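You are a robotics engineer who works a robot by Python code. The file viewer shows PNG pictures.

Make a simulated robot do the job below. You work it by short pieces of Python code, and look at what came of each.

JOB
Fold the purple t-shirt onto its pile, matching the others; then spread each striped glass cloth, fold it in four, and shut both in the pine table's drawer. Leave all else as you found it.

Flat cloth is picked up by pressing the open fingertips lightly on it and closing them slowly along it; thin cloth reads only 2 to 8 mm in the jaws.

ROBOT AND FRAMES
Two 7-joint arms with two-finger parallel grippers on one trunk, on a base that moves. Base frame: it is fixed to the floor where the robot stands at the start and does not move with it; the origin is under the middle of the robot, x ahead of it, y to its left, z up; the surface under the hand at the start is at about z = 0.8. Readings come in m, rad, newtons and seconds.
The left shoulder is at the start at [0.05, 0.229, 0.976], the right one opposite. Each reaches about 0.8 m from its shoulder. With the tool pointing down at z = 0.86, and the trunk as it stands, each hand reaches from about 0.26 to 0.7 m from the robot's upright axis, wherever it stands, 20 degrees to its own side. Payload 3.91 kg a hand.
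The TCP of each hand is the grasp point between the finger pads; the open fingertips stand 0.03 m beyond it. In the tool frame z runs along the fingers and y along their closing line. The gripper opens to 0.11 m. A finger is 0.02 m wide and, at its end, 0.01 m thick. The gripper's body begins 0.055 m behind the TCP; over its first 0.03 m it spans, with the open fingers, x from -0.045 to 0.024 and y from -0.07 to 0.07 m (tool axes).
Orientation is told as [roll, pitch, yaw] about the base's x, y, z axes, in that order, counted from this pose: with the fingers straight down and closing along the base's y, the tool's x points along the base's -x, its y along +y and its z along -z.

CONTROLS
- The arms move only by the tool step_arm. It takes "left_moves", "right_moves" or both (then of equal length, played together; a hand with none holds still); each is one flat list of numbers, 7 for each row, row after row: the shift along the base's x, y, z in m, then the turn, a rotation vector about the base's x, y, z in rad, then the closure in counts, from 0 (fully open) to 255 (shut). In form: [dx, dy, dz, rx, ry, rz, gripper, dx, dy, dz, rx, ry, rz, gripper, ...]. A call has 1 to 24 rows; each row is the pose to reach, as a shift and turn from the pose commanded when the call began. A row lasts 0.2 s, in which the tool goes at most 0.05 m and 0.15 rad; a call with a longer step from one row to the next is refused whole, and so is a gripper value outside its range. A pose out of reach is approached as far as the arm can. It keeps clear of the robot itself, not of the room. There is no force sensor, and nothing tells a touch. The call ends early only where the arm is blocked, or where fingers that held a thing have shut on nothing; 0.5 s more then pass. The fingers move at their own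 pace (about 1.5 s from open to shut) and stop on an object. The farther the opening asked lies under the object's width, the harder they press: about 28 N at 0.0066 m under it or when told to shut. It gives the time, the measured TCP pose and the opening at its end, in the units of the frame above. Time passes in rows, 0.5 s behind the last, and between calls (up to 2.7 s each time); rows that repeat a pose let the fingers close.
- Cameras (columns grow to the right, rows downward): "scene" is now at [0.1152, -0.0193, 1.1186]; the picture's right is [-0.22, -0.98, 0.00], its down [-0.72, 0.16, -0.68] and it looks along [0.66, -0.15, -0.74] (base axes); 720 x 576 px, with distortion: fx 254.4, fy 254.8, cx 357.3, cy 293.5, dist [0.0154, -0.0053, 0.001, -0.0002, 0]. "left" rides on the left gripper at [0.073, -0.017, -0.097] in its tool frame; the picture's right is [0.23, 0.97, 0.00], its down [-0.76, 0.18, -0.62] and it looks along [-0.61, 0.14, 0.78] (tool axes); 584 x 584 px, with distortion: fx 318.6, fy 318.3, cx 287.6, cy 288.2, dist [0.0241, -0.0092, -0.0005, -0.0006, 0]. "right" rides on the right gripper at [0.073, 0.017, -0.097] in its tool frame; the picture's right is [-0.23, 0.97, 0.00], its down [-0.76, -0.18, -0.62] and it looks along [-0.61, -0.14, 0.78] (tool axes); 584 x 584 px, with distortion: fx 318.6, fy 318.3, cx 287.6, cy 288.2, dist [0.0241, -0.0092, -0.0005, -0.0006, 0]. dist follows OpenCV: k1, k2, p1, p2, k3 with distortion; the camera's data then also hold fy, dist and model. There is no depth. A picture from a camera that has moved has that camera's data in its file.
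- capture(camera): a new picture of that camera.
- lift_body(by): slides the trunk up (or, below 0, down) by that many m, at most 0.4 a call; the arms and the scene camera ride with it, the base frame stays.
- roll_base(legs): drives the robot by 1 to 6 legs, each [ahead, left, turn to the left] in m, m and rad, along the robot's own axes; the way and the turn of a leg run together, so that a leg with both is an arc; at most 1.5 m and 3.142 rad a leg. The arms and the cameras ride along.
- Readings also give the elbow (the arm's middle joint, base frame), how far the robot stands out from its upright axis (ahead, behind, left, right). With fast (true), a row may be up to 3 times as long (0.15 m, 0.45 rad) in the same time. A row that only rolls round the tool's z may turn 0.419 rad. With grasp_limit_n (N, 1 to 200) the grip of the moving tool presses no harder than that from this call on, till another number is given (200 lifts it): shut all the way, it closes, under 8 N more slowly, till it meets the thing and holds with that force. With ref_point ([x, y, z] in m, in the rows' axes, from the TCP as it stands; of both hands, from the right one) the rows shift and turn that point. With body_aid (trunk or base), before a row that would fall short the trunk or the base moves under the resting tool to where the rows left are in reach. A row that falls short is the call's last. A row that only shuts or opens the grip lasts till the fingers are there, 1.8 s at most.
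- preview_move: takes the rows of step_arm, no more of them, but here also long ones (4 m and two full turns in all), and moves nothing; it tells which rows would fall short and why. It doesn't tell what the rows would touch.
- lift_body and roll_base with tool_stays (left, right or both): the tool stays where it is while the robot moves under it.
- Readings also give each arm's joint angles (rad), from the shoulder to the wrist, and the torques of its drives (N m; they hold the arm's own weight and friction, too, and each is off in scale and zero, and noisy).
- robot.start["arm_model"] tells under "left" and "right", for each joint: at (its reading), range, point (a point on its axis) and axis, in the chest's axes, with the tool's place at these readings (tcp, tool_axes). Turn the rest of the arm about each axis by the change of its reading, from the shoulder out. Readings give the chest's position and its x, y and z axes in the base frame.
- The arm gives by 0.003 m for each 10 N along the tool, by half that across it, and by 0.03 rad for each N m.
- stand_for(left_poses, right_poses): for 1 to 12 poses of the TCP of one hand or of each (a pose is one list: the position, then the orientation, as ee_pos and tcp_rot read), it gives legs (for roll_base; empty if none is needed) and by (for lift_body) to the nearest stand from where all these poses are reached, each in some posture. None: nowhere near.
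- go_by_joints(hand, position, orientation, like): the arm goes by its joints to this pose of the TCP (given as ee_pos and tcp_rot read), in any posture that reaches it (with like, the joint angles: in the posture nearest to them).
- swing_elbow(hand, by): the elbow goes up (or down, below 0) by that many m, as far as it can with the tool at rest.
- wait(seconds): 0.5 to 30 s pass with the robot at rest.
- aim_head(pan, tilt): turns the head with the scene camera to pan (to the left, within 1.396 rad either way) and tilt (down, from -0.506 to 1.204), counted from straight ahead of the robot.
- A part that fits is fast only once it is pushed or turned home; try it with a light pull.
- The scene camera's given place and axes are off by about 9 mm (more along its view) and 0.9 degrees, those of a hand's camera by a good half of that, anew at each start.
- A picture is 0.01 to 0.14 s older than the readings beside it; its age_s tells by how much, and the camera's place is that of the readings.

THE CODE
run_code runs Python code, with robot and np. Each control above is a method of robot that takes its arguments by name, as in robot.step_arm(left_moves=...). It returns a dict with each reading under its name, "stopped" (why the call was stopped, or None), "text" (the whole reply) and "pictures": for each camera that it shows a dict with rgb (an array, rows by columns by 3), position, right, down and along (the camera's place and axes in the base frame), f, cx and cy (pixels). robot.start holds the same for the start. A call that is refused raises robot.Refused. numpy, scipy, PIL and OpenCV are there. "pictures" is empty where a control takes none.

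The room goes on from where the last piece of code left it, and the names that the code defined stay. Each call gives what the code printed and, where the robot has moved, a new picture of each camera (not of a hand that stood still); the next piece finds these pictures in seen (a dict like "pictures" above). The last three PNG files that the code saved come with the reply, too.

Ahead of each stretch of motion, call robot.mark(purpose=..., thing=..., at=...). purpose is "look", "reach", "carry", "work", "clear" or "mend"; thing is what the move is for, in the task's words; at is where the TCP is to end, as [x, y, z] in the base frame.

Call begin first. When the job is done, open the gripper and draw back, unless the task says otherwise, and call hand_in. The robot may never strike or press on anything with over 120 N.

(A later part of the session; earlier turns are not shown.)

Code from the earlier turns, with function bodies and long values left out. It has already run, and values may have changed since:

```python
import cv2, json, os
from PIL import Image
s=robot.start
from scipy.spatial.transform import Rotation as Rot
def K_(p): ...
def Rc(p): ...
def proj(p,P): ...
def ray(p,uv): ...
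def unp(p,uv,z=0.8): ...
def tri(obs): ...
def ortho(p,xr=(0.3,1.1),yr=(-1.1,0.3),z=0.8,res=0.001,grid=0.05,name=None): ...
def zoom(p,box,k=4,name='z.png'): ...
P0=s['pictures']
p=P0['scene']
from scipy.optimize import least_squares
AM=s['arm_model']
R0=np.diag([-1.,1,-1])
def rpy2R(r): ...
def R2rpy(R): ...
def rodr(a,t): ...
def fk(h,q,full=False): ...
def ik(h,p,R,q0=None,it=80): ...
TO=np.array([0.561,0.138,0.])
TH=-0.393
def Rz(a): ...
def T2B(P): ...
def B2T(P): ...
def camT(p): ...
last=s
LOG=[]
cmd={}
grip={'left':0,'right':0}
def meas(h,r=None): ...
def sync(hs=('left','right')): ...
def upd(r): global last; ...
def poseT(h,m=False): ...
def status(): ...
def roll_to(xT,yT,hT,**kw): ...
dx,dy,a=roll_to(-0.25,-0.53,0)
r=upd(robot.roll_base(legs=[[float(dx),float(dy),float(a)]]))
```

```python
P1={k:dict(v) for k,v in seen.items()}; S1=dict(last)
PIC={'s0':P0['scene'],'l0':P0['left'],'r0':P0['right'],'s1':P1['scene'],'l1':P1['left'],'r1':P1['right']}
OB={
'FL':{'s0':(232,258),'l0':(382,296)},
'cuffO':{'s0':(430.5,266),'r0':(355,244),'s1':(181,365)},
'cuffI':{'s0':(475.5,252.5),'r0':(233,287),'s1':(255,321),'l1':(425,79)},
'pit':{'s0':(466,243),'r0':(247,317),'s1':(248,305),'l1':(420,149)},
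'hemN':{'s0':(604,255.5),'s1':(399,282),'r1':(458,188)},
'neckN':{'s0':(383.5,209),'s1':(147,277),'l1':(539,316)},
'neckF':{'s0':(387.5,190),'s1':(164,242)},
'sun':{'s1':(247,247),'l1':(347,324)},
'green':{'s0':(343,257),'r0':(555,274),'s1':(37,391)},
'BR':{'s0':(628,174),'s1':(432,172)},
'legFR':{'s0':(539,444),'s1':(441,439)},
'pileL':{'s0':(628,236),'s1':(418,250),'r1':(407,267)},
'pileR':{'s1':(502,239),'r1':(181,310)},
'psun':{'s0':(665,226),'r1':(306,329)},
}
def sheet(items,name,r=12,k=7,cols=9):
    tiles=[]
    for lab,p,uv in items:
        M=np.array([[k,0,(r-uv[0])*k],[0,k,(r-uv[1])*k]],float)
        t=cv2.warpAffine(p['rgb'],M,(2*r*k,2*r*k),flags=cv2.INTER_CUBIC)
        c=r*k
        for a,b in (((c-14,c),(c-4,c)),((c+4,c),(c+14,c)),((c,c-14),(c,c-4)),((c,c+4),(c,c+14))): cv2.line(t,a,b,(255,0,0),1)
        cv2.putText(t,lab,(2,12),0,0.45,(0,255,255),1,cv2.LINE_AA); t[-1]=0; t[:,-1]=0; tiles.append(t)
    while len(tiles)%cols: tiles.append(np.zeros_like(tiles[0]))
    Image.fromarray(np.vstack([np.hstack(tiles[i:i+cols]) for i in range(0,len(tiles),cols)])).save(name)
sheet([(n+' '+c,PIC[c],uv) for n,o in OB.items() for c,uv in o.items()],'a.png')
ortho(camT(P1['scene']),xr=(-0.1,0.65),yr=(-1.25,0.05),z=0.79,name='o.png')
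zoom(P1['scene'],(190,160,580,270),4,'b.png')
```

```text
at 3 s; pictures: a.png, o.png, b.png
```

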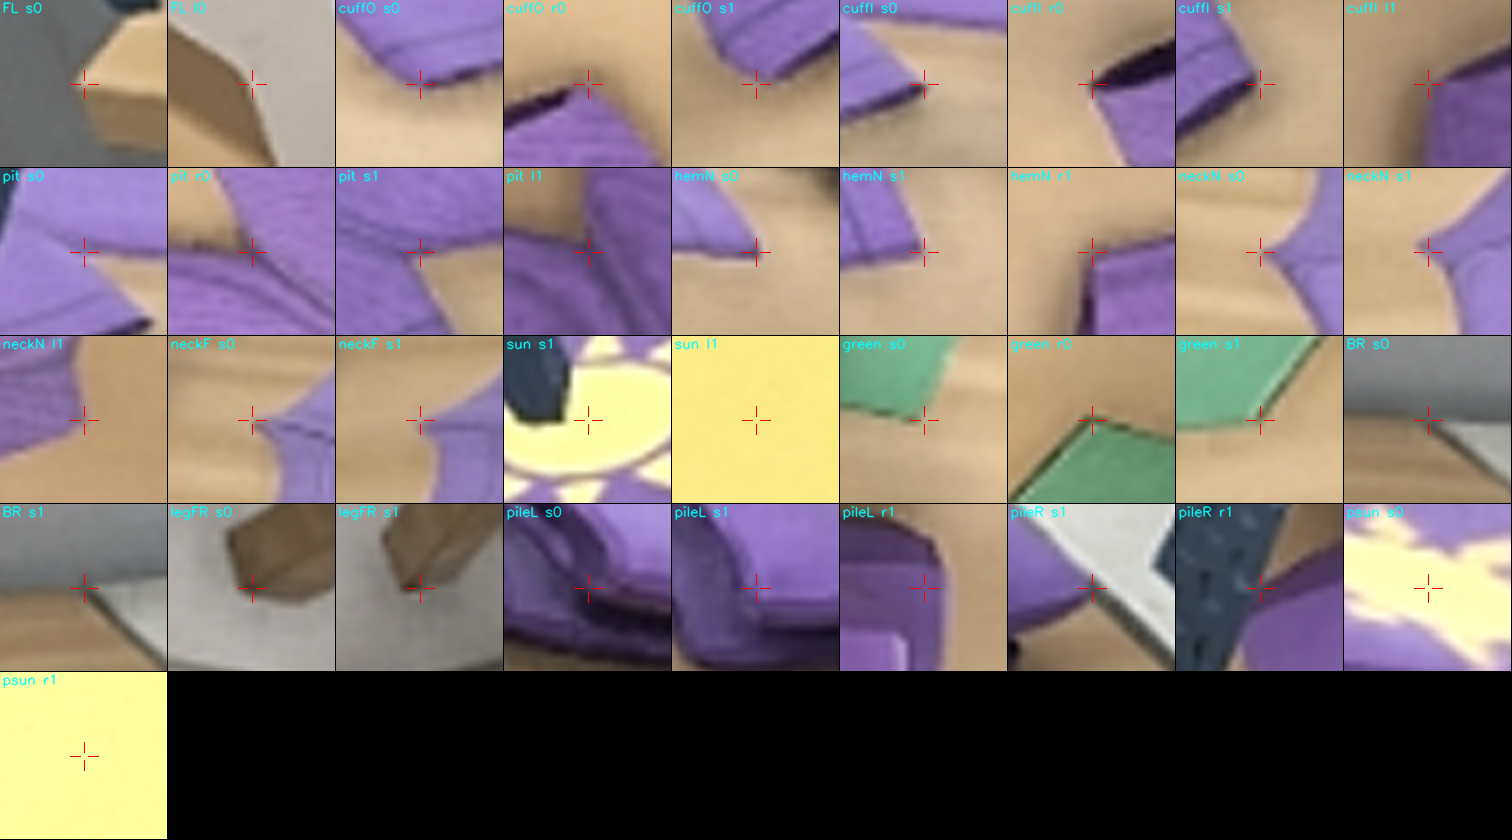

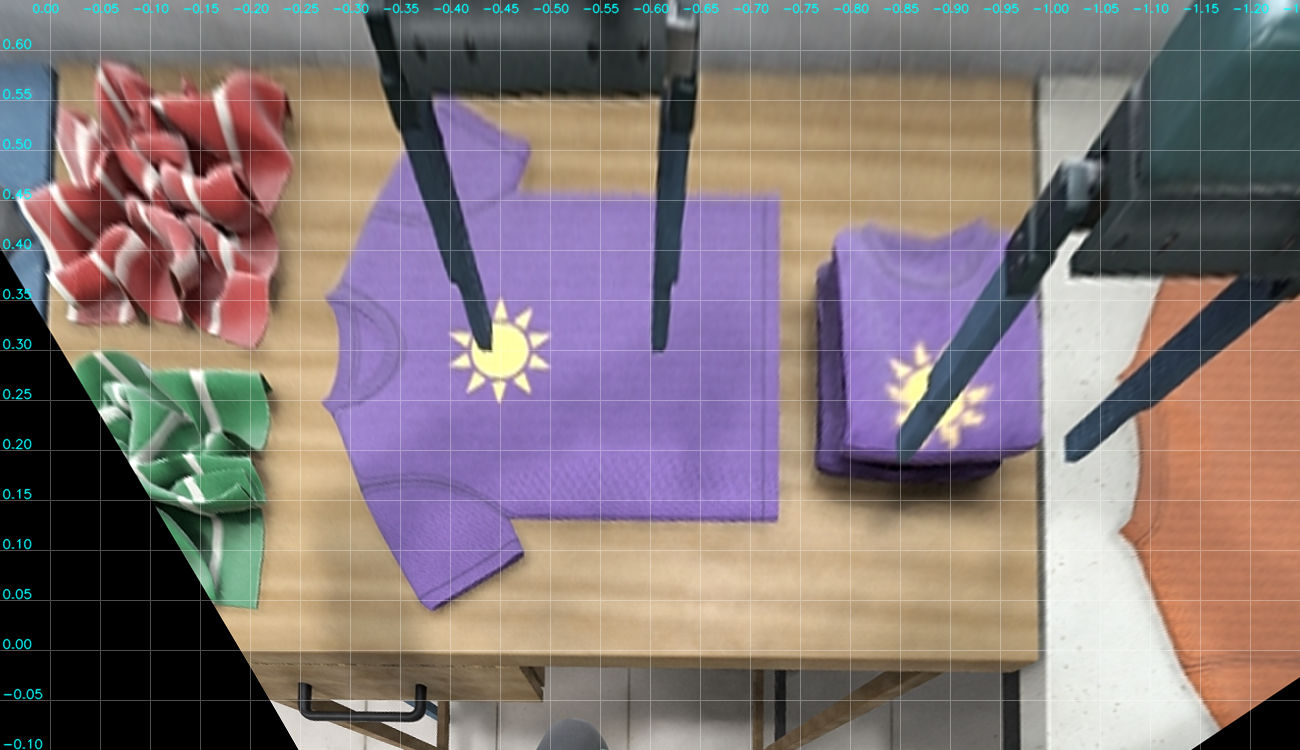

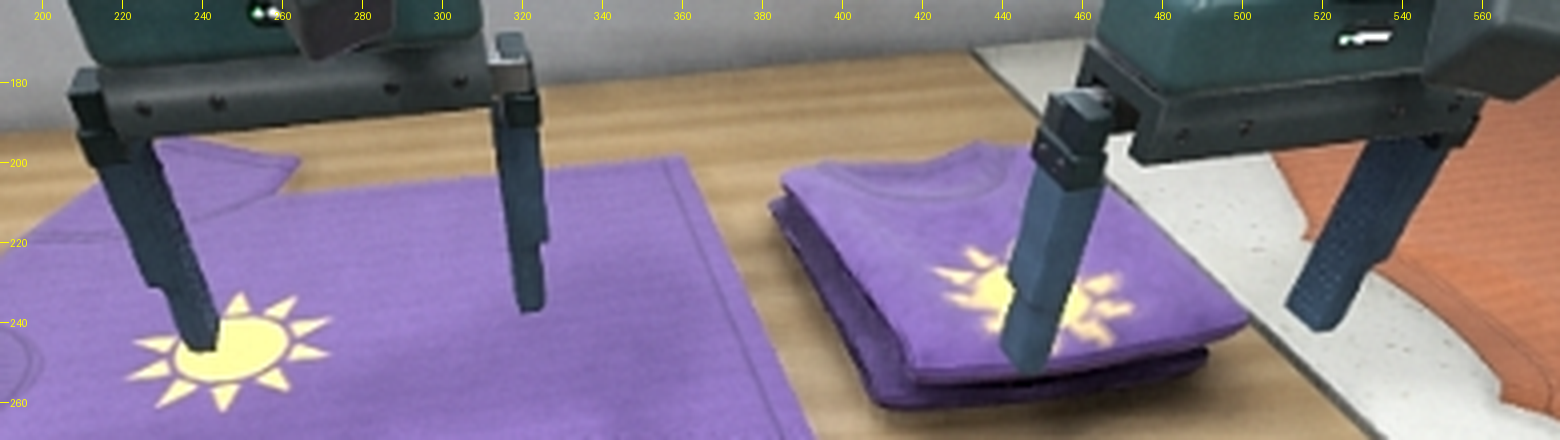

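```python
OB['FL']={'s0':(231.5,258),'l0':(383,306)}
OB['cuffO']={'s0':(430,266),'r0':(353.5,244.3),'s1':(180.5,365)}
OB['cuffI']={'s0':(476,253),'r0':(232.7,287),'s1':(254.7,320.3),'l1':(425,79)}
OB['pit']={'s0':(465.5,243),'r0':(246.7,317),'s1':(247,305.3),'l1':(420,148.5)}
OB['hemN']={'s0':(604.5,256),'s1':(399,282),'r1':(457.5,188.5)}
OB['neckN']={'s0':(383.7,209),'s1':(145.3,276),'l1':(539,317)}
OB['neckF']={'s0':(387.3,190.3),'s1':(163.3,243)}
OB['sun']={'s1':(247.3,246.8),'l1':(347.5,324)}
OB['green']={'s0':(342.7,257),'r0':(554.3,273.5),'s1':(36,391)}
OB['legFR']={'s0':(537.5,443.5),'s1':(439,439)}
OB['pileL']={'s0':(630,236),'s1':(417.7,251),'r1':(407,271)}
FT=[('left',(240.5,247),(0.007,0.059,0.03)),('left',(322,237),(0.007,-0.059,0.03)),('right',(447,252),(0.007,0.06,0.03)),('right',(519,242),(0.007,-0.058,0.03))]
CAL={'s':np.zeros(6),'l':np.zeros(6),'r':np.zeros(6)}
def corr(p,c):
    R=Rc(p); q=dict(p); q['position']=np.asarray(p['position'])+R.T@c[:3]
    R2=Rot.from_rotvec(c[3:]).as_matrix()@R
    q['right'],q['down'],q['along']=R2; return q
names=list(OB); X0=np.array([tri([(PIC[c],uv) for c,uv in OB[n].items()])[0] for n in names])
flat={'FL':0,'cuffO':.003,'cuffI':.003,'pit':.003,'hemN':.003,'neckN':.003,'neckF':.003,'sun':.005,'green':.002,'BR':0}
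def res(v,show=False):
    C={'s':v[0:6],'l':v[6:12],'r':v[12:18]}; zt=v[18]; db=v[19:22]; X=v[22:].reshape(-1,3); out=[]
    for i,n in enumerate(names):
        for c,uv in OB[n].items():
            P=X[i]
            if c[1]=='0': P=Rz(db[2])@P+np.array([db[0],db[1],0])
            e=proj(corr(PIC[c],C[c[0]]),P)-uv; out+=list(e/(2.5 if n.startswith('p') and n!='pit' else 0.8))
            if show and np.abs(e).max()>1.5: print(n,c,e.round(1))
        if n in flat: out.append((X[i,2]-zt-flat[n])/0.002)
        if n=='legFR': out.append(X[i,2]/0.004)
    for h,uv,t in FT:
        p_,R_=meas(h,S1); e=proj(corr(PIC['s1'],C['s']),p_+R_@np.array(t))-uv; out+=list(e/2.0)
        if show: print('ft',e.round(1))
    out+=list(C['s']/[.005,.005,.008,.01,.01,.01])+list(C['l']/[.004,.004,.005,.007,.007,.007])+list(C['r']/[.004,.004,.005,.007,.007,.007])+list(db/[.002,.002,.002])
    return np.array(out)
sol=least_squares(res,np.r_[np.zeros(18),0.79,0,0,0,X0.ravel()],x_scale=0.01); v=sol.x; res(v,True)
print('cost',sol.cost,'zt',v[18],'db',v[19:22]); cov=np.linalg.inv(sol.jac.T@sol.jac); print('sd zt',cov[18,18]**.5)
CAL={'s':v[0:6],'l':v[6:12],'r':v[12:18]}; print({k:x.round(4) for k,x in CAL.items()})
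for n,X in zip(names,v[22:].reshape(-1,3)): print(n,B2T(X).round(3))
ZT=float(v[18])
def cam(name,src=None):
    return camT(corr((src or seen)[name],CAL[name[0]]))
ortho(cam('scene',P1),xr=(-0.1,0.65),yr=(-1.1,0.05),z=ZT+.003,res=.0008,name='o.png')
ortho(cam('scene',P1),xr=(0.1,0.5),yr=(-1.05,-0.65),z=ZT+.04,res=.0005,name='a.png')
```

```text
pileL s0 [ 0.6 -2.1]
pileL s1 [-1.6  1.1]
ft [-0.3  0.3]
ft [-2.3  0.2]
ft [ 1.6 -0.2]
ft [ 1.1 -0.3]
cost 11.661674995179359 zt 0.798768375357725 db [-4.32749631e-04 -1.62848516e-03 -1.64759773e-05]
sd zt 0.002608339340616974
{'s': array([-0.0032, -0.0053,  0.0017, -0.0136,  0.0038,  0.0017]), 'l': array([-0.0038, -0.0011, -0.0053,  0.0023, -0.0003,  0.0011]), 'r': array([ 0.0026, -0.0022, -0.0015, -0.0002,  0.0012,  0.0041])}
FL [0.005 0.007 0.799]
cuffO [ 0.044 -0.382  0.803]
cuffI [ 0.102 -0.473  0.802]
pit [ 0.138 -0.457  0.801]
hemN [ 0.136 -0.721  0.802]
neckN [ 0.25  -0.272  0.801]
neckF [ 0.358 -0.272  0.801]
sun [ 0.3   -0.447  0.804]
green [ 0.047 -0.21   0.801]
BR [ 0.594 -0.987  0.799]
legFR [ 0.033 -0.949  0.   ]
pileL [ 0.173 -0.764  0.834]
pileR [ 0.163 -0.927  0.845]
psun [ 0.212 -0.844  0.837]
at 3 s; pictures: o.png, a.png
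```

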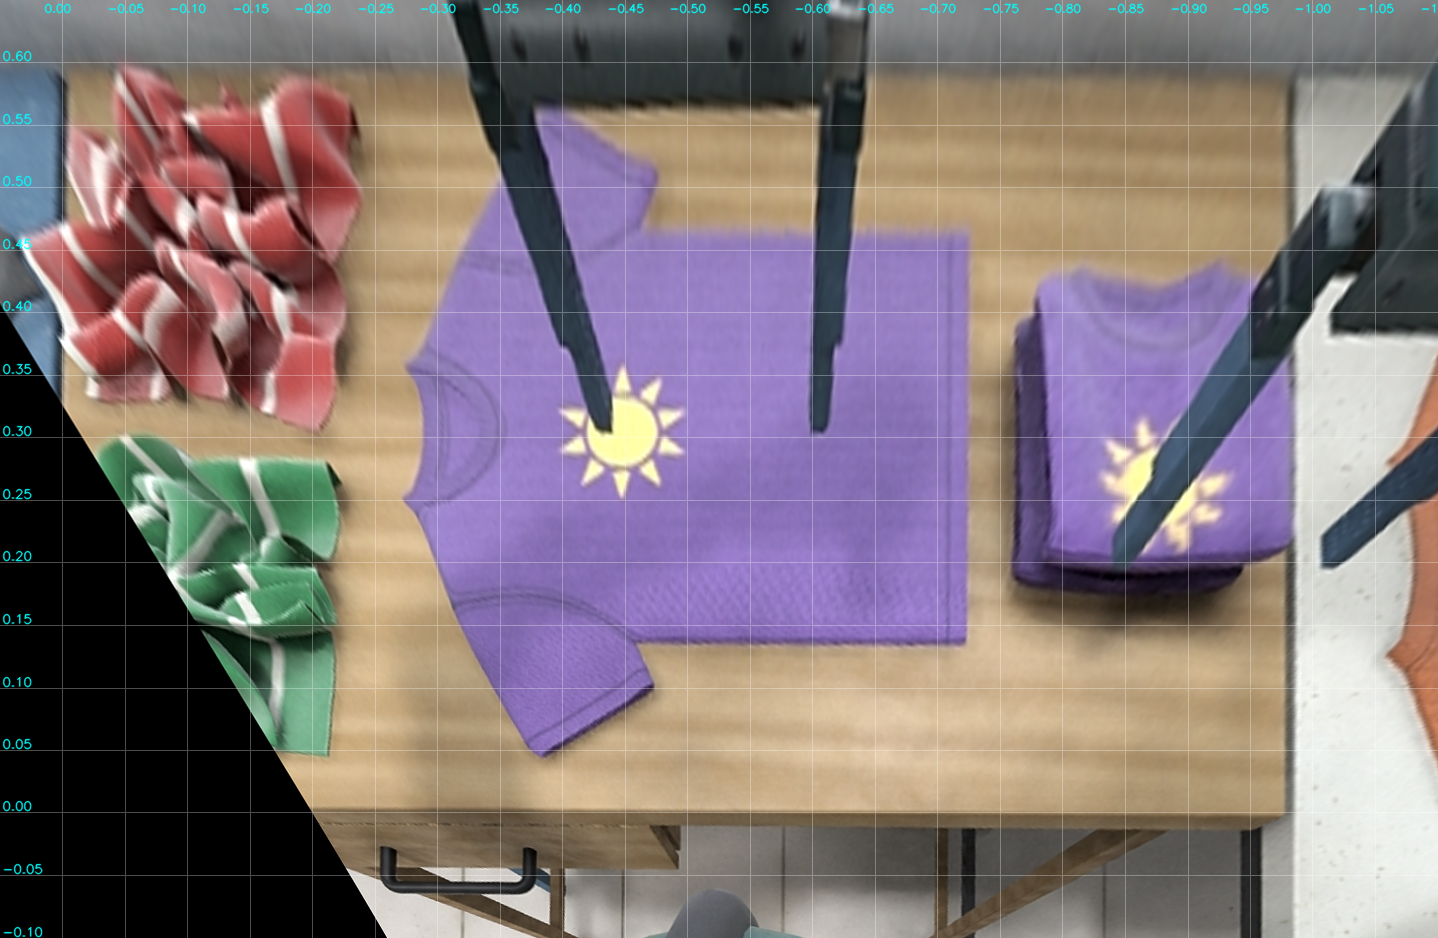

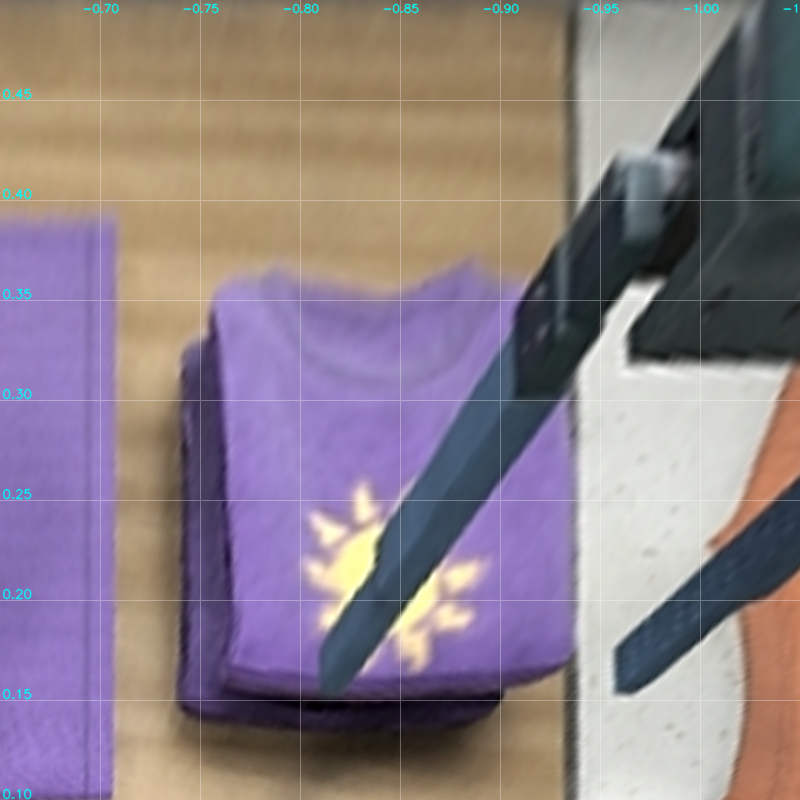

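```python
from scipy.interpolate import PchipInterpolator
from scipy.spatial.transform import Slerp
D=np.pi/180
def ori(yaw,fwd=0,left=0):
    return Rot.from_rotvec(np.array([left,-fwd,0.])*D).as_matrix()@Rz(yaw*D)@R0
def tipT(h,m=False):
    p,R=poseT(h,m); return p+0.03*R[:,2]
def w2c(w): return float(np.clip(round(255*(1-w/0.11)),0,255))
def gw(h): return 0.11*(1-grip[h]/255)
def build(W,v=0.035,om=0.12,n=None,ease=True,start=None,times=None):
    """W: hand -> list of (tip xyz in T, R or None, width or None). Returns hand -> list of (tcp T, R T, counts)."""
    m=len(next(iter(W.values()))); K={}
    for h,L in W.items():
        p0,R_=(start[h][:2] if start else poseT(h)); g0=start[h][2] if start else grip[h]
        ps=[p0+0.03*R_[:,2]]; Rs=[R_]; gs=[g0]
        for (p,R,w) in L:
            ps.append(ps[-1] if p is None else np.array(p,float)); Rs.append(Rs[-1] if R is None else R); gs.append(gs[-1] if w is None else w2c(w))
        K[h]=(np.array(ps),Rot.from_matrix(np.array(Rs)),np.array(gs,float))
    seg=np.zeros(m)
    for h,(ps,Rs,gs) in K.items():
        seg=np.maximum(seg,np.maximum.reduce([np.linalg.norm(np.diff(ps,axis=0),axis=1)/v,(Rs[1:]*Rs[:-1].inv()).magnitude()/om,np.abs(np.diff(gs))/34]))
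    if times is not None: seg=np.maximum(seg,times)
    t=np.r_[0,np.cumsum(np.maximum(seg,1e-3))]
    N=n or max(1,int(np.ceil(t[-1]+(1.5 if ease else 0))))
    while True:
        if ease and N>3:
            w=np.ones(N); w[0]=.45; w[-1]=.35; w[-2]=.75
        else: w=np.ones(N)
        tt=np.minimum(np.cumsum(w)/w.sum()*t[-1],t[-1]); out={}; ok=True
        for h,(ps,Rs,gs) in K.items():
            P=PchipInterpolator(t,ps)(tt); RR=Slerp(t,Rs)(tt); G=np.interp(tt,t,gs); Rm=RR.as_matrix()
            C=P-0.03*Rm[:,:,2]; out[h]=[(C[i],Rm[i],float(round(G[i]))) for i in range(N)]
            C0=np.vstack([ps[0]-0.03*Rs[0].as_matrix()[:,2],C]); RA=Rot.concatenate([Rs[:1],RR])
            if np.linalg.norm(np.diff(C0,axis=0),axis=1).max()>0.049 or (RA[1:]*RA[:-1].inv()).magnitude().max()>0.147: ok=False
        if ok: return out
        N+=1
def rows_of(h,L):
    p0,R_=cmd[h]; out=[]
    for p,R,g in L:
        out+=list(T2B(p)-p0)+list(Rot.from_matrix(Rz(TH)@R@R_.T).as_rotvec())+[g]
    return [float(x) for x in out]
def preview(T):
    N=len(next(iter(T.values()))); idx=np.unique(np.linspace(0,N-1,min(N,24)).round().astype(int))
    r=robot.preview_move(**{h+'_moves':rows_of(h,[L[i] for i in idx]) for h,L in T.items()}); print('preview',N,r['text']); return r
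def play(T,**kw):
    N=len(next(iter(T.values()))); nc=int(np.ceil(N/24)); cuts=np.linspace(0,N,nc+1).round().astype(int)
    for a,b in zip(cuts[:-1],cuts[1:]):
        r=upd(robot.step_arm(**{h+'_moves':rows_of(h,L[a:b]) for h,L in T.items()},**kw))
        for h,L in T.items():
            cmd[h]=(T2B(L[b-1][0]),Rz(TH)@L[b-1][1]); grip[h]=L[b-1][2]
        far=[h for h in T if np.linalg.norm(meas(h)[0]-cmd[h][0])>0.012]
        if r.get('stopped') or far:
            print('SHORT',far,r['text']); sync(list(T)); return False
    return True
def go(W,**kw):
    pk={k:kw.pop(k) for k in ('grasp_limit_n','fast','body_aid') if k in kw}
    return play(build(W,**kw),**pk)
def mark(purpose,thing,tip): robot.mark(purpose=purpose,thing=thing,at=[float(x) for x in T2B(np.array(tip)+[0,0,0.03])])
def roll_to(xT,yT,hT):
    b=last['robot x, y, heading']; c=last['chest position']; tgt=T2B([xT,yT,0]); d=Rz(-b[2])@(tgt-np.array([c[0],c[1],0])); a=TH+hT-b[2]
    V=np.eye(2) if abs(a)<1e-4 else np.array([[np.sin(a),-(1-np.cos(a))],[1-np.cos(a),np.sin(a)]])/a
    e=np.linalg.solve(V,d[:2]); return [float(e[0]),float(e[1]),float(a)]
def reach(h,tip,R,stand,q0=None):
    bx,by,bh,bz=stand; p=np.array(tip)-0.03*R[:,2]
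    pc=Rz(-bh)@(p-np.array([bx,by,bz])); q,e=ik(h,pc,Rz(-bh)@R,last[h+'_joint angles'] if q0 is None else q0); return q,e
st=(-0.245,-0.55,0,1.096)
for h,y,yw in (('left',-0.315,90),('right',-0.708,-90)):
    q=None
    for tip,f in (((0.387,y,0.80),0),((0.40,y,1.0),25),((0.44,y,1.17),45),((0.33,y,0.99),45),((0.2,y,0.88),40),((0.10,y,0.81),40),((0.06,y,0.85),40)):
        q,e=reach(h,tip,ori(yw,f),st,q); print(h,tip,f,round(e,4),q.round(2))
```

```text
left (0.387, -0.315, 0.8) 0 0.0002 [ 1.53  0.34 -1.83  0.7  -1.39  1.36 -1.23]
left (0.4, -0.315, 1.0) 25 0.0 [ 1.91  0.63 -1.81  1.28 -1.56  1.27 -0.91]
left (0.44, -0.315, 1.17) 45 0.0 [ 2.1   0.58 -1.73  1.16 -1.66  1.22 -0.95]
left (0.33, -0.315, 0.99) 45 0.0002 [ 1.98  0.95 -1.91  1.96 -2.07  1.09 -0.39]
left (0.2, -0.315, 0.88) 40 0.0002 [ 1.83  1.14 -2.06  2.4  -2.41  1.17 -0.09]
left (0.1, -0.315, 0.81) 40 0.0441 [ 0.82  1.23 -1.42  2.47 -2.82  1.26 -0.15]
left (0.06, -0.315, 0.85) 40 0.0977 [-0.08  0.56 -0.17  2.47 -2.82  1.65 -1.04]
right (0.387, -0.708, 0.8) 0 0.0001 [ 1.55  0.18 -1.93  0.65 -1.28  1.34 -1.13]
right (0.4, -0.708, 1.0) 25 0.0001 [ 1.99  0.44 -1.94  1.25 -1.47  1.21 -0.77]
right (0.44, -0.708, 1.17) 45 0.0 [ 2.18  0.4  -1.88  1.13 -1.56  1.16 -0.81]
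right (0.33, -0.708, 0.99) 45 0.0002 [ 2.13  0.67 -2.1   1.93 -2.03  1.04 -0.13]
right (0.2, -0.708, 0.88) 40 0.0002 [ 2.    0.73 -2.22  2.37 -2.36  1.2   0.29]
right (0.1, -0.708, 0.81) 40 0.0309 [ 1.36  0.76 -2.    2.47 -2.78  1.58  0.32]
right (0.06, -0.708, 0.85) 40 0.0778 [ 0.88  0.63 -1.43  2.47 -2.82  1.95 -0.02]
at 3 s; pictures: none, as the robot has not moved
```

```python
for bz in (1.12,1.15,1.18,1.21):
    st=(-0.24,-0.54,0,bz); o=[]
    for h,y,yw in (('left',-0.315,90),('right',-0.708,-90)):
        q,e=reach(h,(0.387,y,0.80),ori(yw),st); o.append('pinch %.3f q4 %.2f'%(e,q[3]))
        q0,_=reach(h,(0.25,y,0.9),ori(yw,30),st,q)
        for x,f in ((0.10,35),(0.10,25),(0.075,25),(0.12,35)):
            q,e=reach(h,(x,y,0.81),ori(yw,f),st,q0); o.append('%.3f/%.2f'%(e,q[3]))
    print(bz,o)
```

```text
1.12 ['pinch 0.000 q4 0.72', '0.028/2.47', '0.011/2.47', '0.031/2.47', '0.013/2.47', 'pinch 0.000 q4 0.68', '0.020/2.47', '0.004/2.47', '0.023/2.47', '0.005/2.47']
1.15 ['pinch 0.000 q4 0.64', '0.017/2.47', '0.000/2.46', '0.015/2.47', '0.008/2.45', 'pinch 0.000 q4 0.60', '0.001/2.47', '0.000/2.43', '0.007/2.47', '0.000/2.43']
1.18 ['pinch 0.000 q4 0.54', '0.031/2.42', '0.000/2.39', '0.000/2.46', '0.021/2.37', 'pinch 0.000 q4 0.48', '0.010/2.40', '0.000/2.37', '0.000/2.43', '0.005/2.35']
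1.21 ['pinch 0.000 q4 0.36', '0.044/2.33', '0.000/2.32', '0.004/2.38', '0.036/2.29', 'pinch 0.000 q4 0.25', '0.019/2.31', '0.000/2.29', '0.000/2.35', '0.014/2.27']
at 3 s; pictures: none, as the robot has not moved
```

```python
mark('reach','purple t-shirt',(0.387,-0.315,0.85))
r=upd(robot.lift_body(by=0.19)); sync()
r=upd(robot.roll_base(legs=[roll_to(-0.24,-0.545,0)])); sync(); status()
W={'left':[((0.33,-0.35,0.97),ori(55),0.08),((0.385,-0.315,0.85),ori(90),0.05)],
   'right':[((0.31,-0.73,0.97),ori(-55),0.08),((0.385,-0.708,0.85),ori(-90),0.05)]}
T=build(W,om=0.135); r=preview(T)
```

```text
left T pos [ 0.2294 -0.5194  1.1127] rpy [0.001 0.    0.006] d(mm) [0. 0. 0.] w 0.11 q [ 1.9   0.28 -1.6   1.44 -1.26  1.68 -1.96] elb [ 0.1  -0.25  1.27]
right T pos [ 0.1542 -0.8202  1.1099] rpy [ 0.    -0.005 -0.01 ] d(mm) [0. 0. 0.] w 0.11 q [ 2.11  1.08 -1.78  1.97 -1.24  1.72 -2.24] elb [-0.05 -1.04  1.25]
base T [-0.243 -0.545] -0.003 chest z 1.1665 t 7.1
preview 14 every row is in reach
at 7 s; pictures: scene, right, left
```

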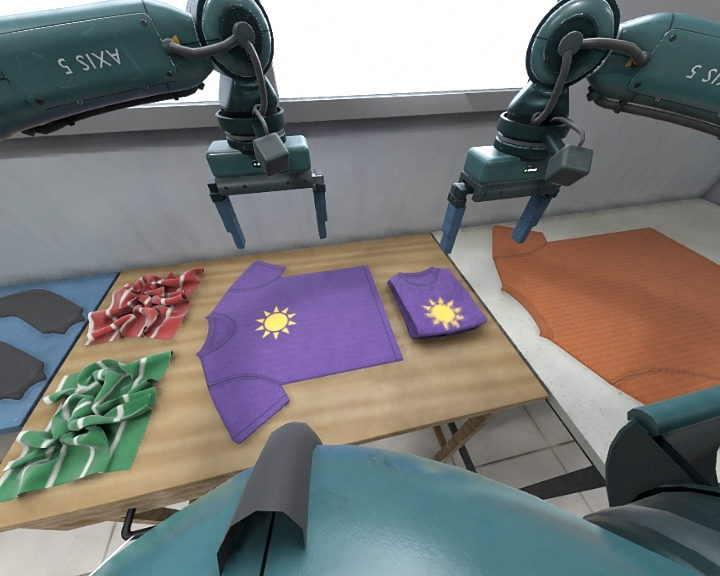

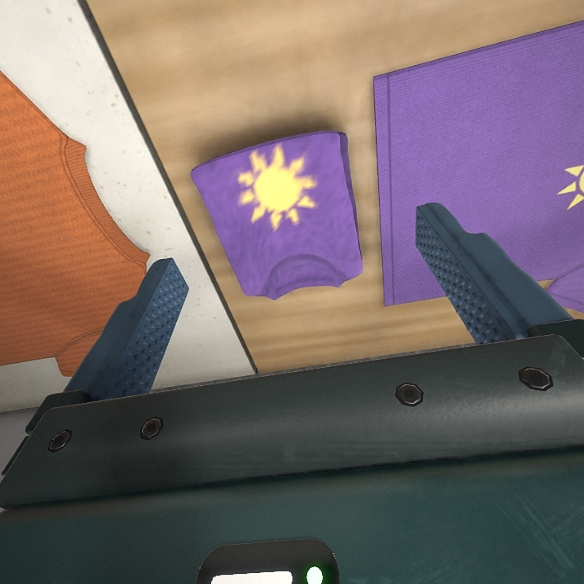

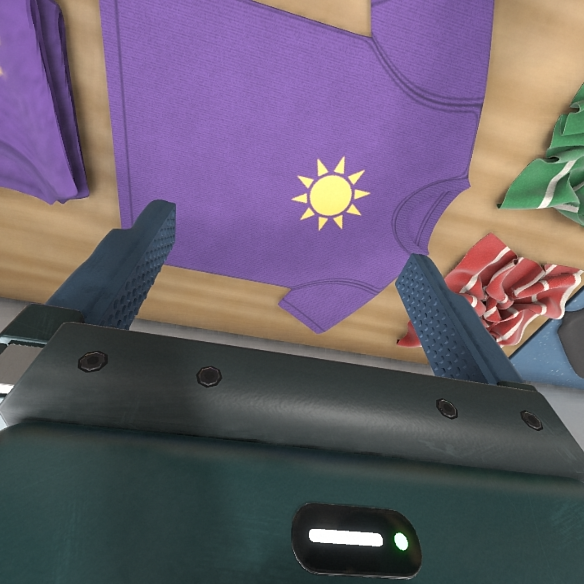

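```python
P2={k:dict(v) for k,v in seen.items()}
PIC.update({'s2':P2['scene'],'l2':P2['left'],'r2':P2['right']})
XB=dict(zip(names,v[22:].reshape(-1,3)))
items=[]
NEW={'cuffO':{'s2':(238,443)},'cuffI':{'s2':(289,400)},'pit':{'s2':(282,385),'l2':(371,37)},'hemN':{'s2':(402,360),'r2':(374,76)},
'neckN':{'s2':(196,355),'l2':(470,186)},'neckF':{'s2':(204,318)},'sun':{'s2':(276,322),'l2':(331,194)},'BR':{'s2':(431,233)},
'hemF':{'s1':(360.5,198.5),'s2':(368,265),'r2':(385,306)},'cuffFO':{'s0':(429,165),'s2':(257,260),'l2':(323,333)},'cuffFI':{'s0':(458,172),'s1':(264.5,199),'s2':(285,267),'l2':(278,303)},
'FR':{'s1':(582,318),'s2':(547,395)},'psun':{'s2':(443,313),'r2':(277,188)},'pileR':{'s2':(487,321),'r2':(191,171)}}
sheet([(n+' '+c,PIC[c],uv) for n,o in NEW.items() for c,uv in o.items()],'a.png')
ortho(cam('scene',P2),xr=(-0.1,0.65),yr=(-1.1,0.05),z=ZT+.003,res=.0008,name='o.png')
ortho(cam('right',P2),xr=(0.1,0.5),yr=(-1.05,-0.65),z=ZT+.04,res=.0005,name='b.png')
```

```text
at 7 s; pictures: a.png, o.png, b.png
```

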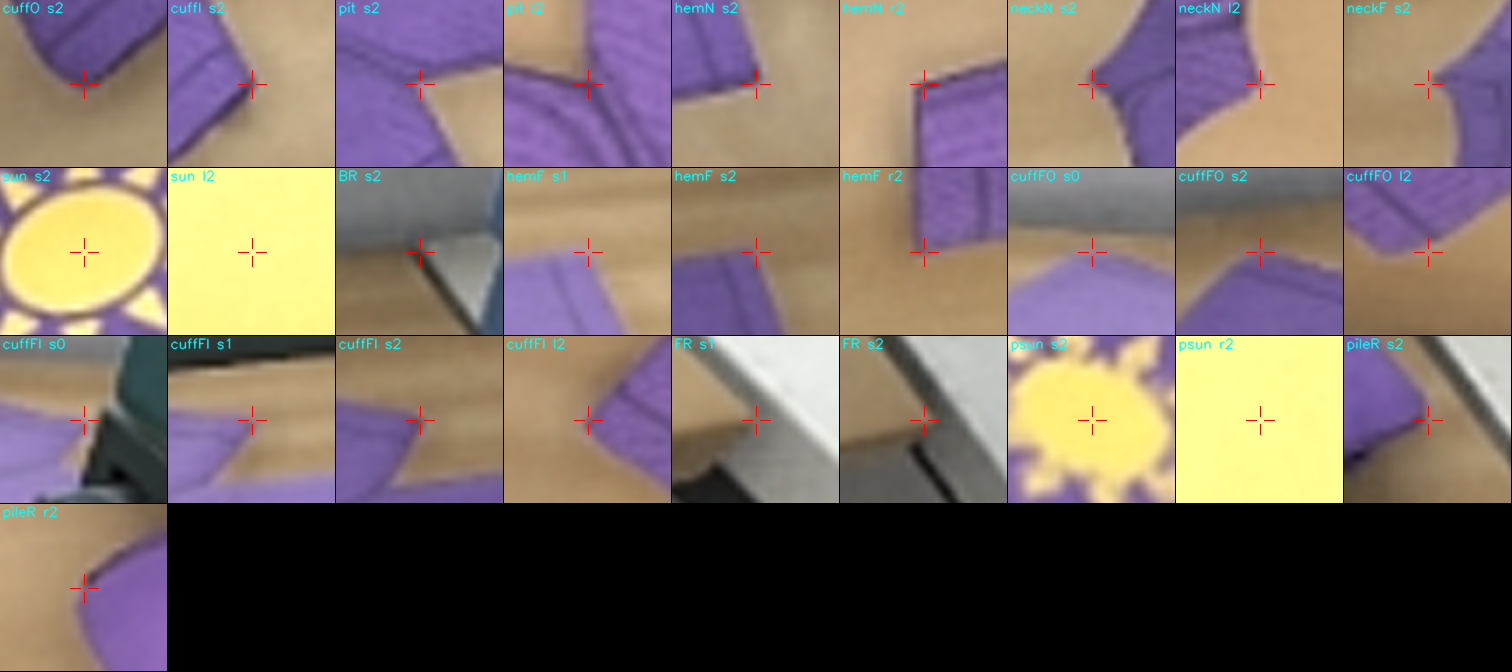

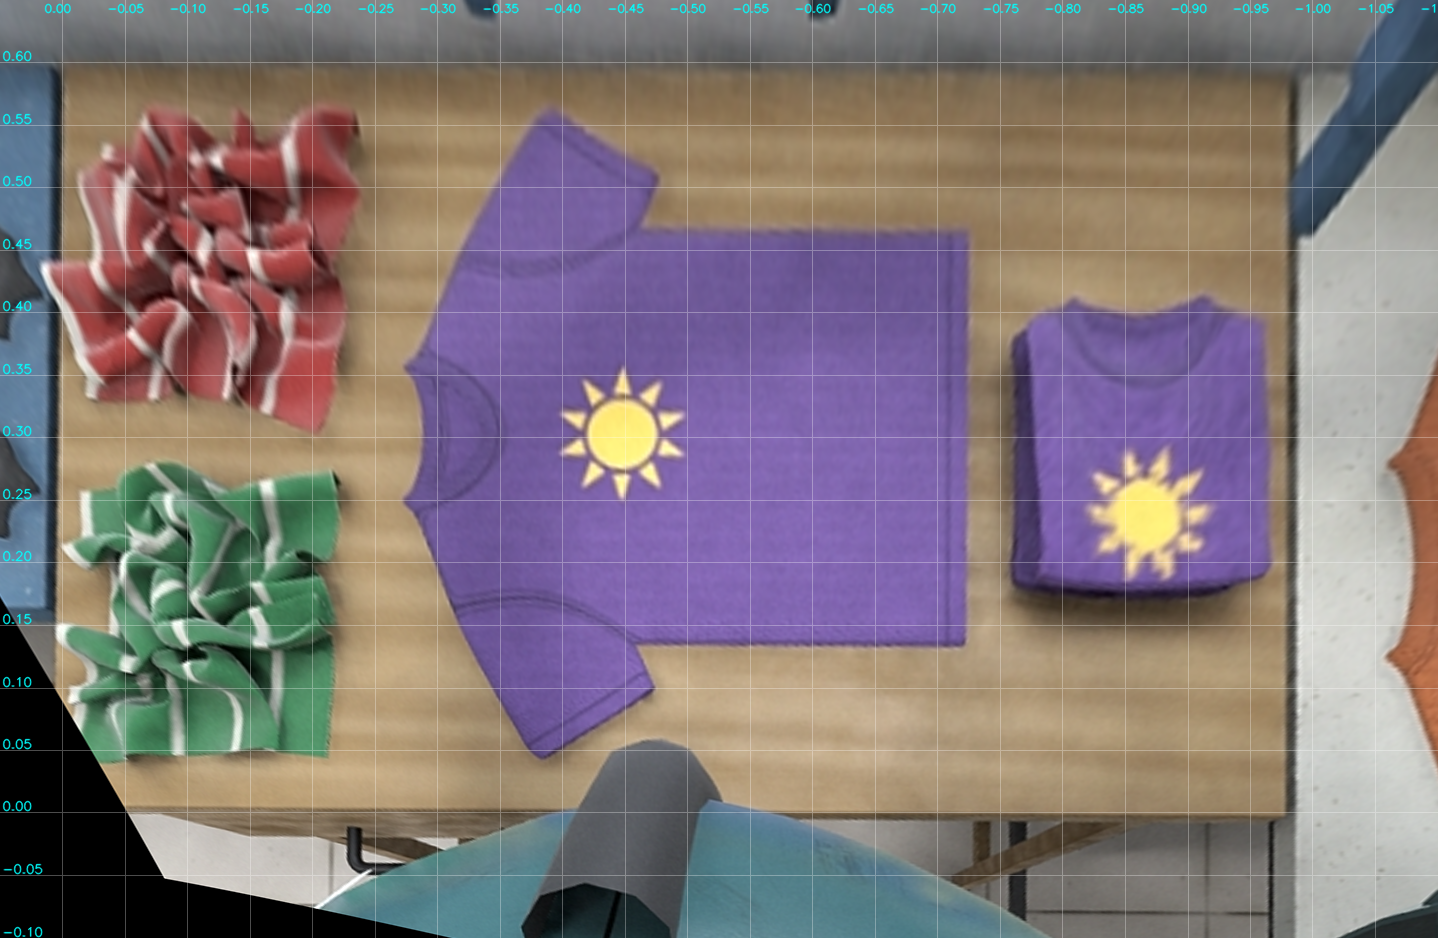

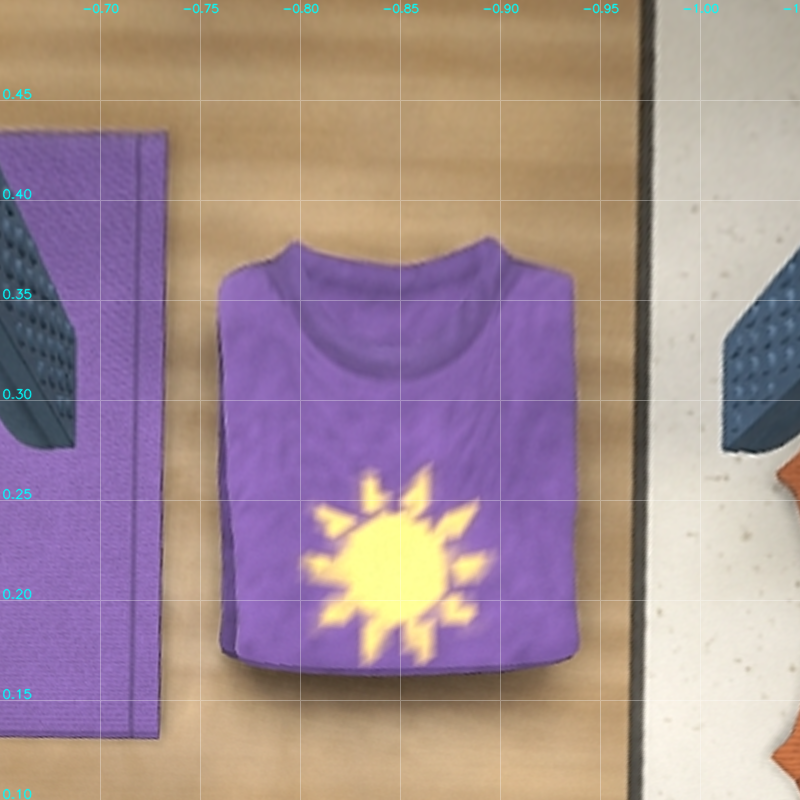

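```python
PILE=dict(x0=0.163,x1=0.38,y0=-0.937,y1=-0.76,z=0.84)
mark('reach','purple t-shirt',(0.387,-0.315,0.82))
W={'left':[((0.33,-0.36,0.96),ori(55),0.08),((0.387,-0.317,0.82),ori(90),0.05)],
   'right':[((0.31,-0.73,0.96),ori(-55),0.08),((0.387,-0.706,0.82),ori(-90),0.05)]}
T=build(W,om=0.135); preview(T); play(T); status()
print(last['left_joint torques'],last['right_joint torques'])
```

```text
preview 14 every row is in reach
left T pos [ 0.386  -0.3169  0.8503] rpy [0.005 0.002 1.567] d(mm) [-1.   0.1  0.3] w 0.0496 q [ 1.44  0.31 -1.83  0.66 -1.4   1.29 -1.24] elb [ 0.11 -0.24  1.12]
right T pos [ 0.3869 -0.7056  0.8503] rpy [-0.004 -0.005 -1.572] d(mm) [-0.1  0.4  0.3] w 0.0496 q [ 1.46  0.15 -1.92  0.58 -1.32  1.28 -1.16] elb [ 0.12 -0.8   1.12]
base T [-0.243 -0.545] -0.003 chest z 1.1657 t 10.6
[19.7, 0.76, 4.53, -1.35, -0.2, -0.12, -0.04] [17.47, 0.27, 4.03, -0.62, -0.08, 0.08, -0.03]
at 11 s; pictures: scene, right, left
```

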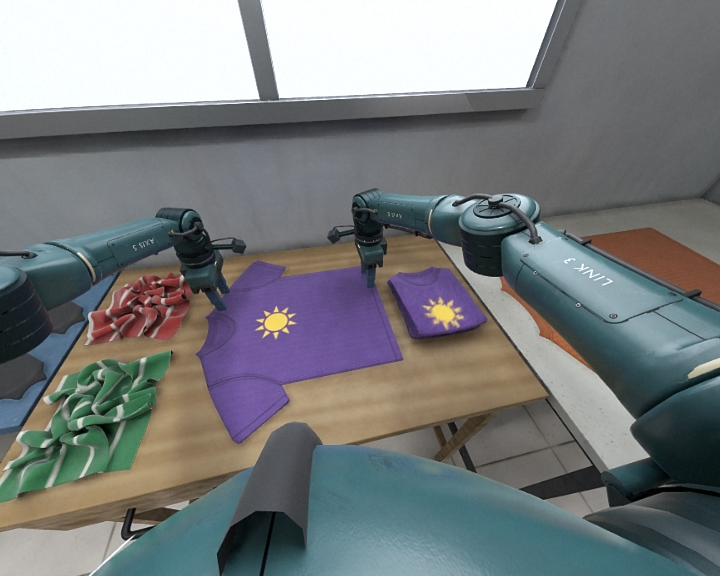

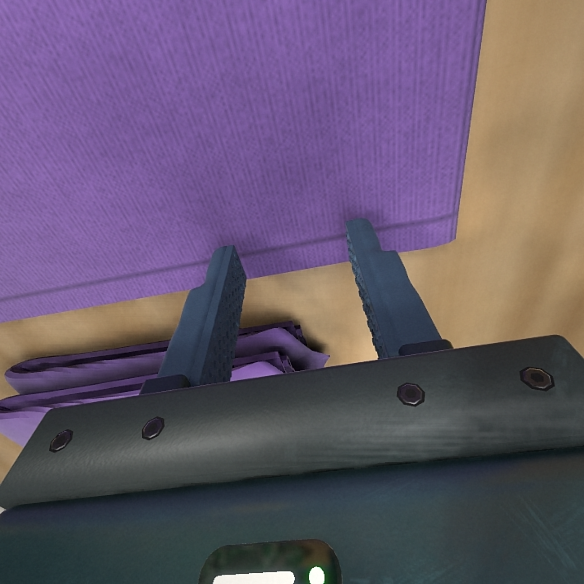

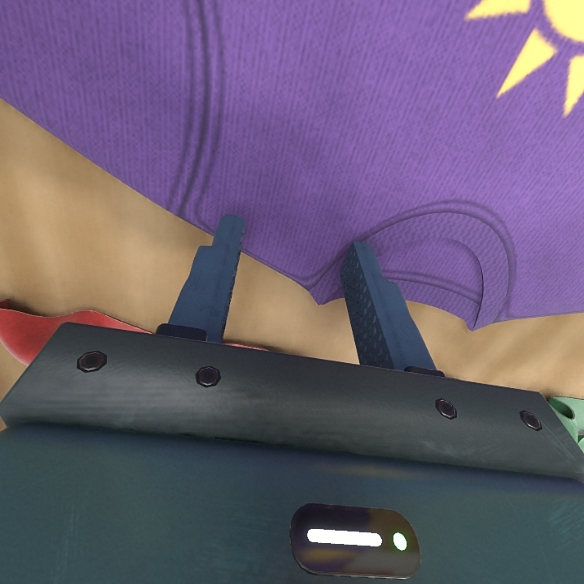

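```python
def handortho(h,z=None,half=0.12,res=0.0004,src=None,c=None):
    t=tipT(h,True) if c is None else c; z=ZT+.003 if z is None else z
    xr=(t[0]-half,t[0]+half); yr=(t[1]-half,t[1]+half)
    o=ortho(cam(h,src),xr=xr,yr=yr,z=z,res=res,grid=0.02)
    p,R=poseT(h,True); w=last[h+'_grip_width']
    for sg in (1,-1):
        pts=np.array([p+R@np.array([a,sg*(w/2+b),0.03]) for a,b in ((-.009,0),(.009,0),(.009,.009),(-.009,.009))])
        cv2.polylines(o,[np.c_[(yr[1]-pts[:,1])/res,(xr[1]-pts[:,0])/res].round().astype(np.int32)],True,(255,0,0),1)
    return o
def both(name='h.png',**kw): Image.fromarray(np.hstack([handortho('left',**kw),handortho('right',**kw)])).save(name)
both()
zoom(seen['right'],(0,300,350,460),4,'a.png')
```

```text
Traceback (most recent call last):
  File "code14", line 12, in <module>
    both()
    ~~~~^^
  File "code14", line 11, in both
    def both(name='h.png',**kw): Image.fromarray(np.hstack([handortho('left',**kw),handortho('right',**kw)])).save(name)
                                                 ~~~~~~~~~^^^^^^^^^^^^^^^^^^^^^^^^^^^^^^^^^^^^^^^^^^^^^^^^^^
ValueError: all the input array dimensions except for the concatenation axis must match exactly, but along dimension 0, the array at index 0 has size 601 and the array at index 1 has size 600
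at 11 s; pictures: none, as the robot has not moved
```

```python
def both(name='h.png',**kw):
    a,b=handortho('left',**kw),handortho('right',**kw); n=min(len(a),len(b)); Image.fromarray(np.hstack([a[:n],b[:n]])).save(name)
both()
zoom(seen['right'],(0,300,350,460),4,'a.png')
```

```text
at 11 s; pictures: h.png, a.png
```

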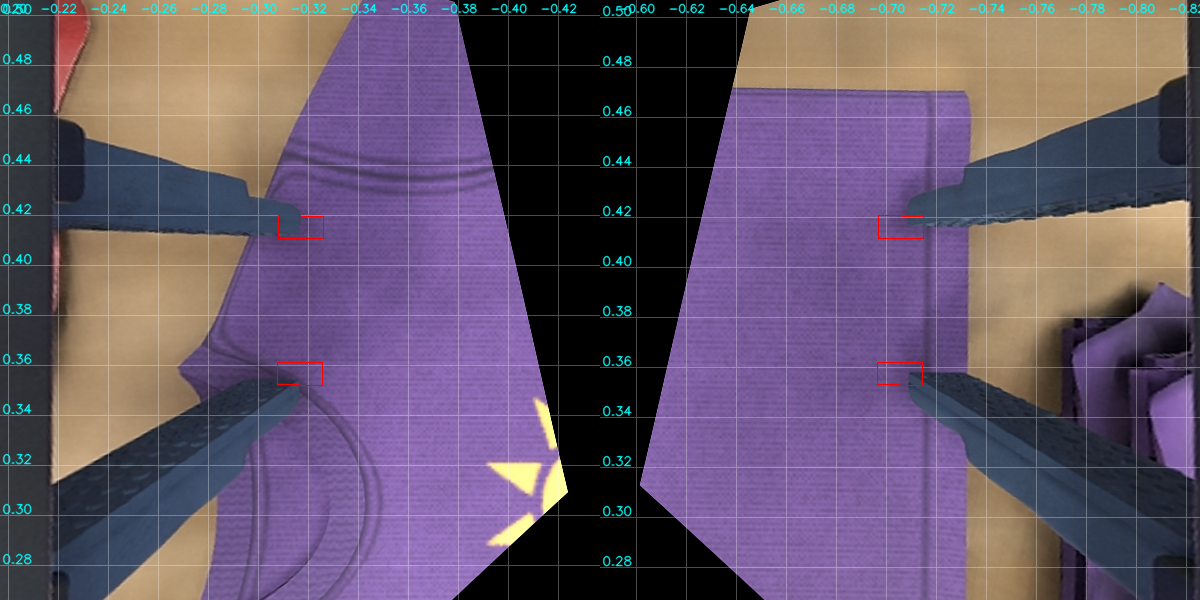

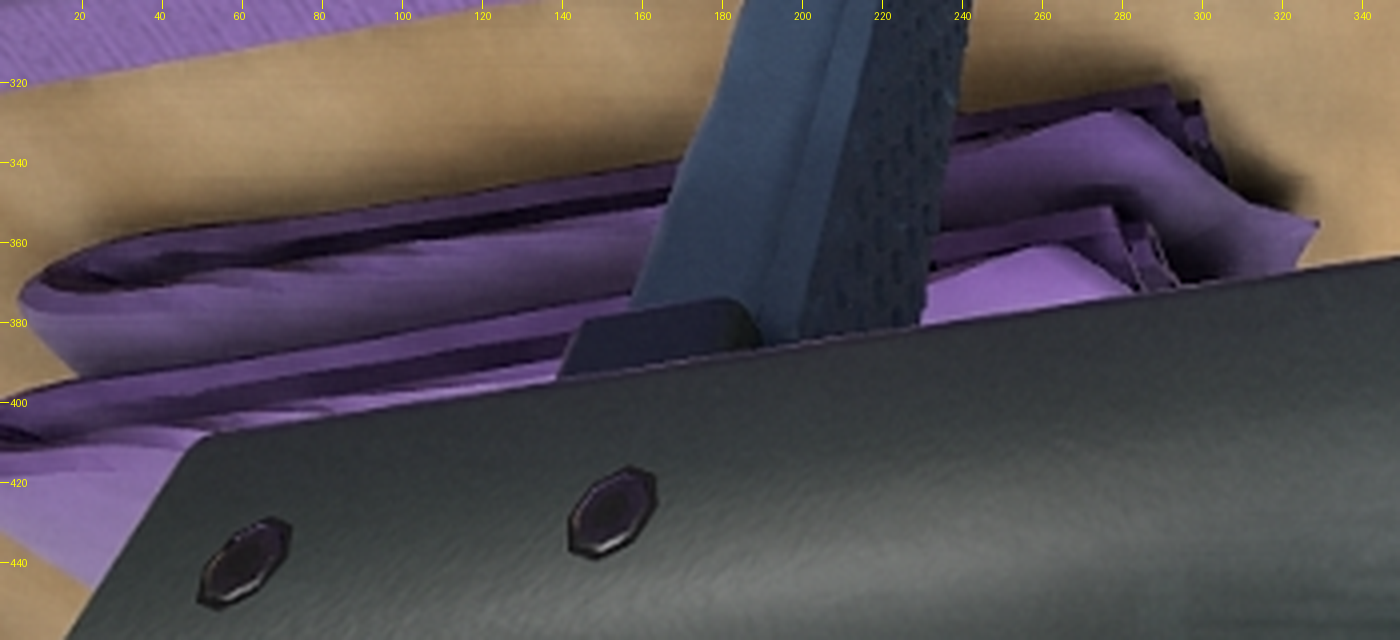

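```python
def fz(h,ref):
    q=last[h+'_joint angles']; pp,RR,pts,axs=fk(h,q,True); Jv=np.cross(axs,pp-pts)
    dt=np.array(last[h+'_joint torques'])-np.array(ref[h+'_joint torques'])
    return (-np.linalg.lstsq(Jv,dt,rcond=None)[0]).round(1)
REF=dict(last)
for z in (0.803,):
    go({'left':[((0.387,-0.314,z),None,None)],'right':[((0.389,-0.712,z),None,None)]},n=3); status()
    print(z,fz('left',REF),fz('right',REF))
```

```text
left T pos [ 0.3866 -0.3141  0.8338] rpy [0.005 0.002 1.567] d(mm) [-0.4 -0.1  0.8] w 0.0496 q [ 1.4   0.29 -1.83  0.6  -1.4   1.27 -1.27] elb [ 0.11 -0.25  1.11]
right T pos [ 0.3885 -0.7112  0.8345] rpy [-0.004 -0.003 -1.57 ] d(mm) [-0.5  0.8  1.5] w 0.0496 q [ 1.42  0.13 -1.92  0.51 -1.32  1.26 -1.2 ] elb [ 0.11 -0.79  1.11]
base T [-0.243 -0.545] -0.003 chest z 1.1658 t 11.7
0.803 [ 0.  -0.2  0.3] [0.  0.5 2.6]
at 12 s; pictures: scene, right, left
```

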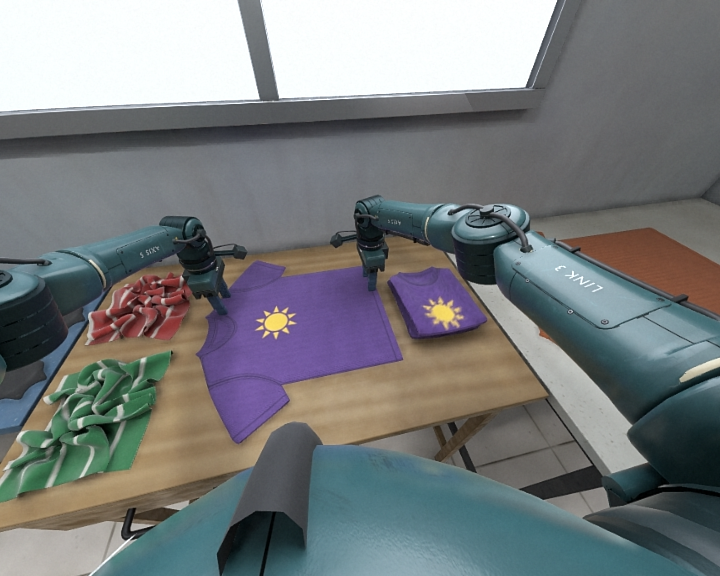

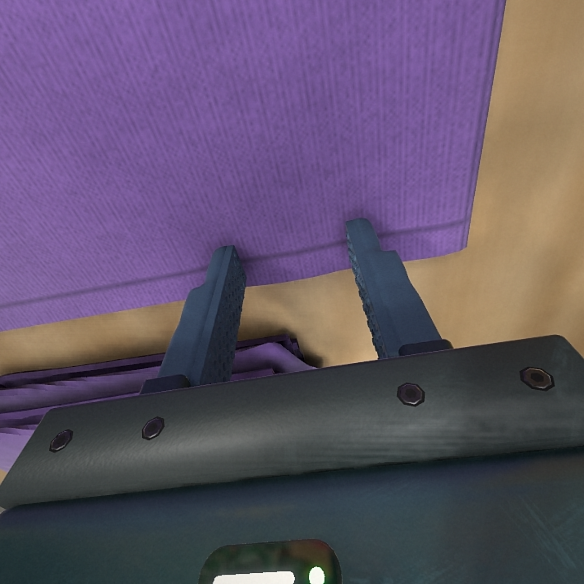

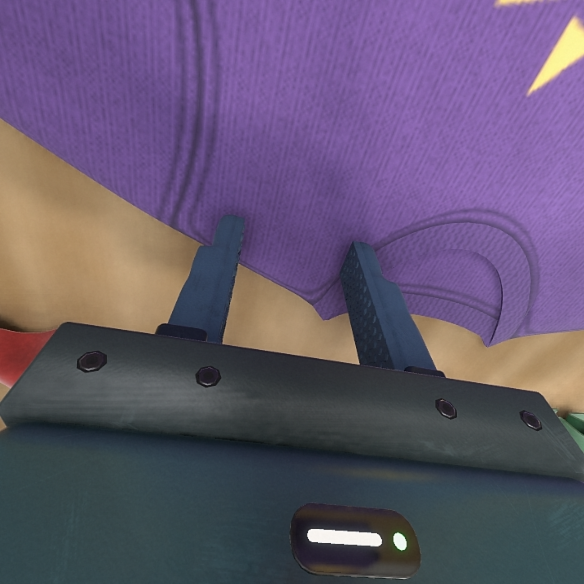

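```python
def hold_rows(hs,gs):
    return {h:[(poseT(h)[0],poseT(h)[1],float(g)) for g in gs] for h in hs}
def close_seq(w0,step=0.0055):
    ws=list(np.arange(w0-step,0.009,-step)); return [w2c(w) for w in ws]+[255,255]
mark('work','purple t-shirt',(0.387,-0.314,0.8))
go({'left':[((0.387,-0.314,0.7995),None,None)],'right':[((0.389,-0.712,0.8015),None,None)]},n=1); status()
print(fz('left',REF),fz('right',REF))
play(hold_rows(('left','right'),close_seq(0.05))); status(); print(fz('left',REF),fz('right',REF))
```

```text
left T pos [ 0.3859 -0.3137  0.8309] rpy [0.003 0.    1.567] d(mm) [-1.1  0.3  1.4] w 0.0496 q [ 1.4   0.29 -1.83  0.6  -1.41  1.26 -1.27] elb [ 0.11 -0.25  1.11]
right T pos [ 0.3886 -0.7114  0.8342] rpy [-0.002 -0.002 -1.57 ] d(mm) [-0.4  0.6  2.7] w 0.0496 q [ 1.42  0.13 -1.92  0.51 -1.32  1.26 -1.21] elb [ 0.11 -0.79  1.11]
base T [-0.243 -0.545] -0.003 chest z 1.1657 t 12.9
[-0.4  1.   5.1] [-1.4  1.2  6.4]
left T pos [ 0.386  -0.3152  0.8312] rpy [-0.002  0.     1.571] d(mm) [-1.  -1.2  1.7] w 0.004 q [ 1.4   0.3  -1.83  0.61 -1.41  1.26 -1.26] elb [ 0.11 -0.25  1.11]
right T pos [ 0.3895 -0.7116  0.8345] rpy [ 0.004 -0.002 -1.574] d(mm) [0.5 0.4 3. ] w 0.004 q [ 1.42  0.13 -1.92  0.51 -1.32  1.26 -1.2 ] elb [ 0.11 -0.8   1.11]
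base T [-0.243 -0.545] -0.003 chest z 1.1656 t 21.4
[-1.1 -0.7  5.2] [1.6 0.2 4.9]
at 21 s; pictures: scene, right, left
```

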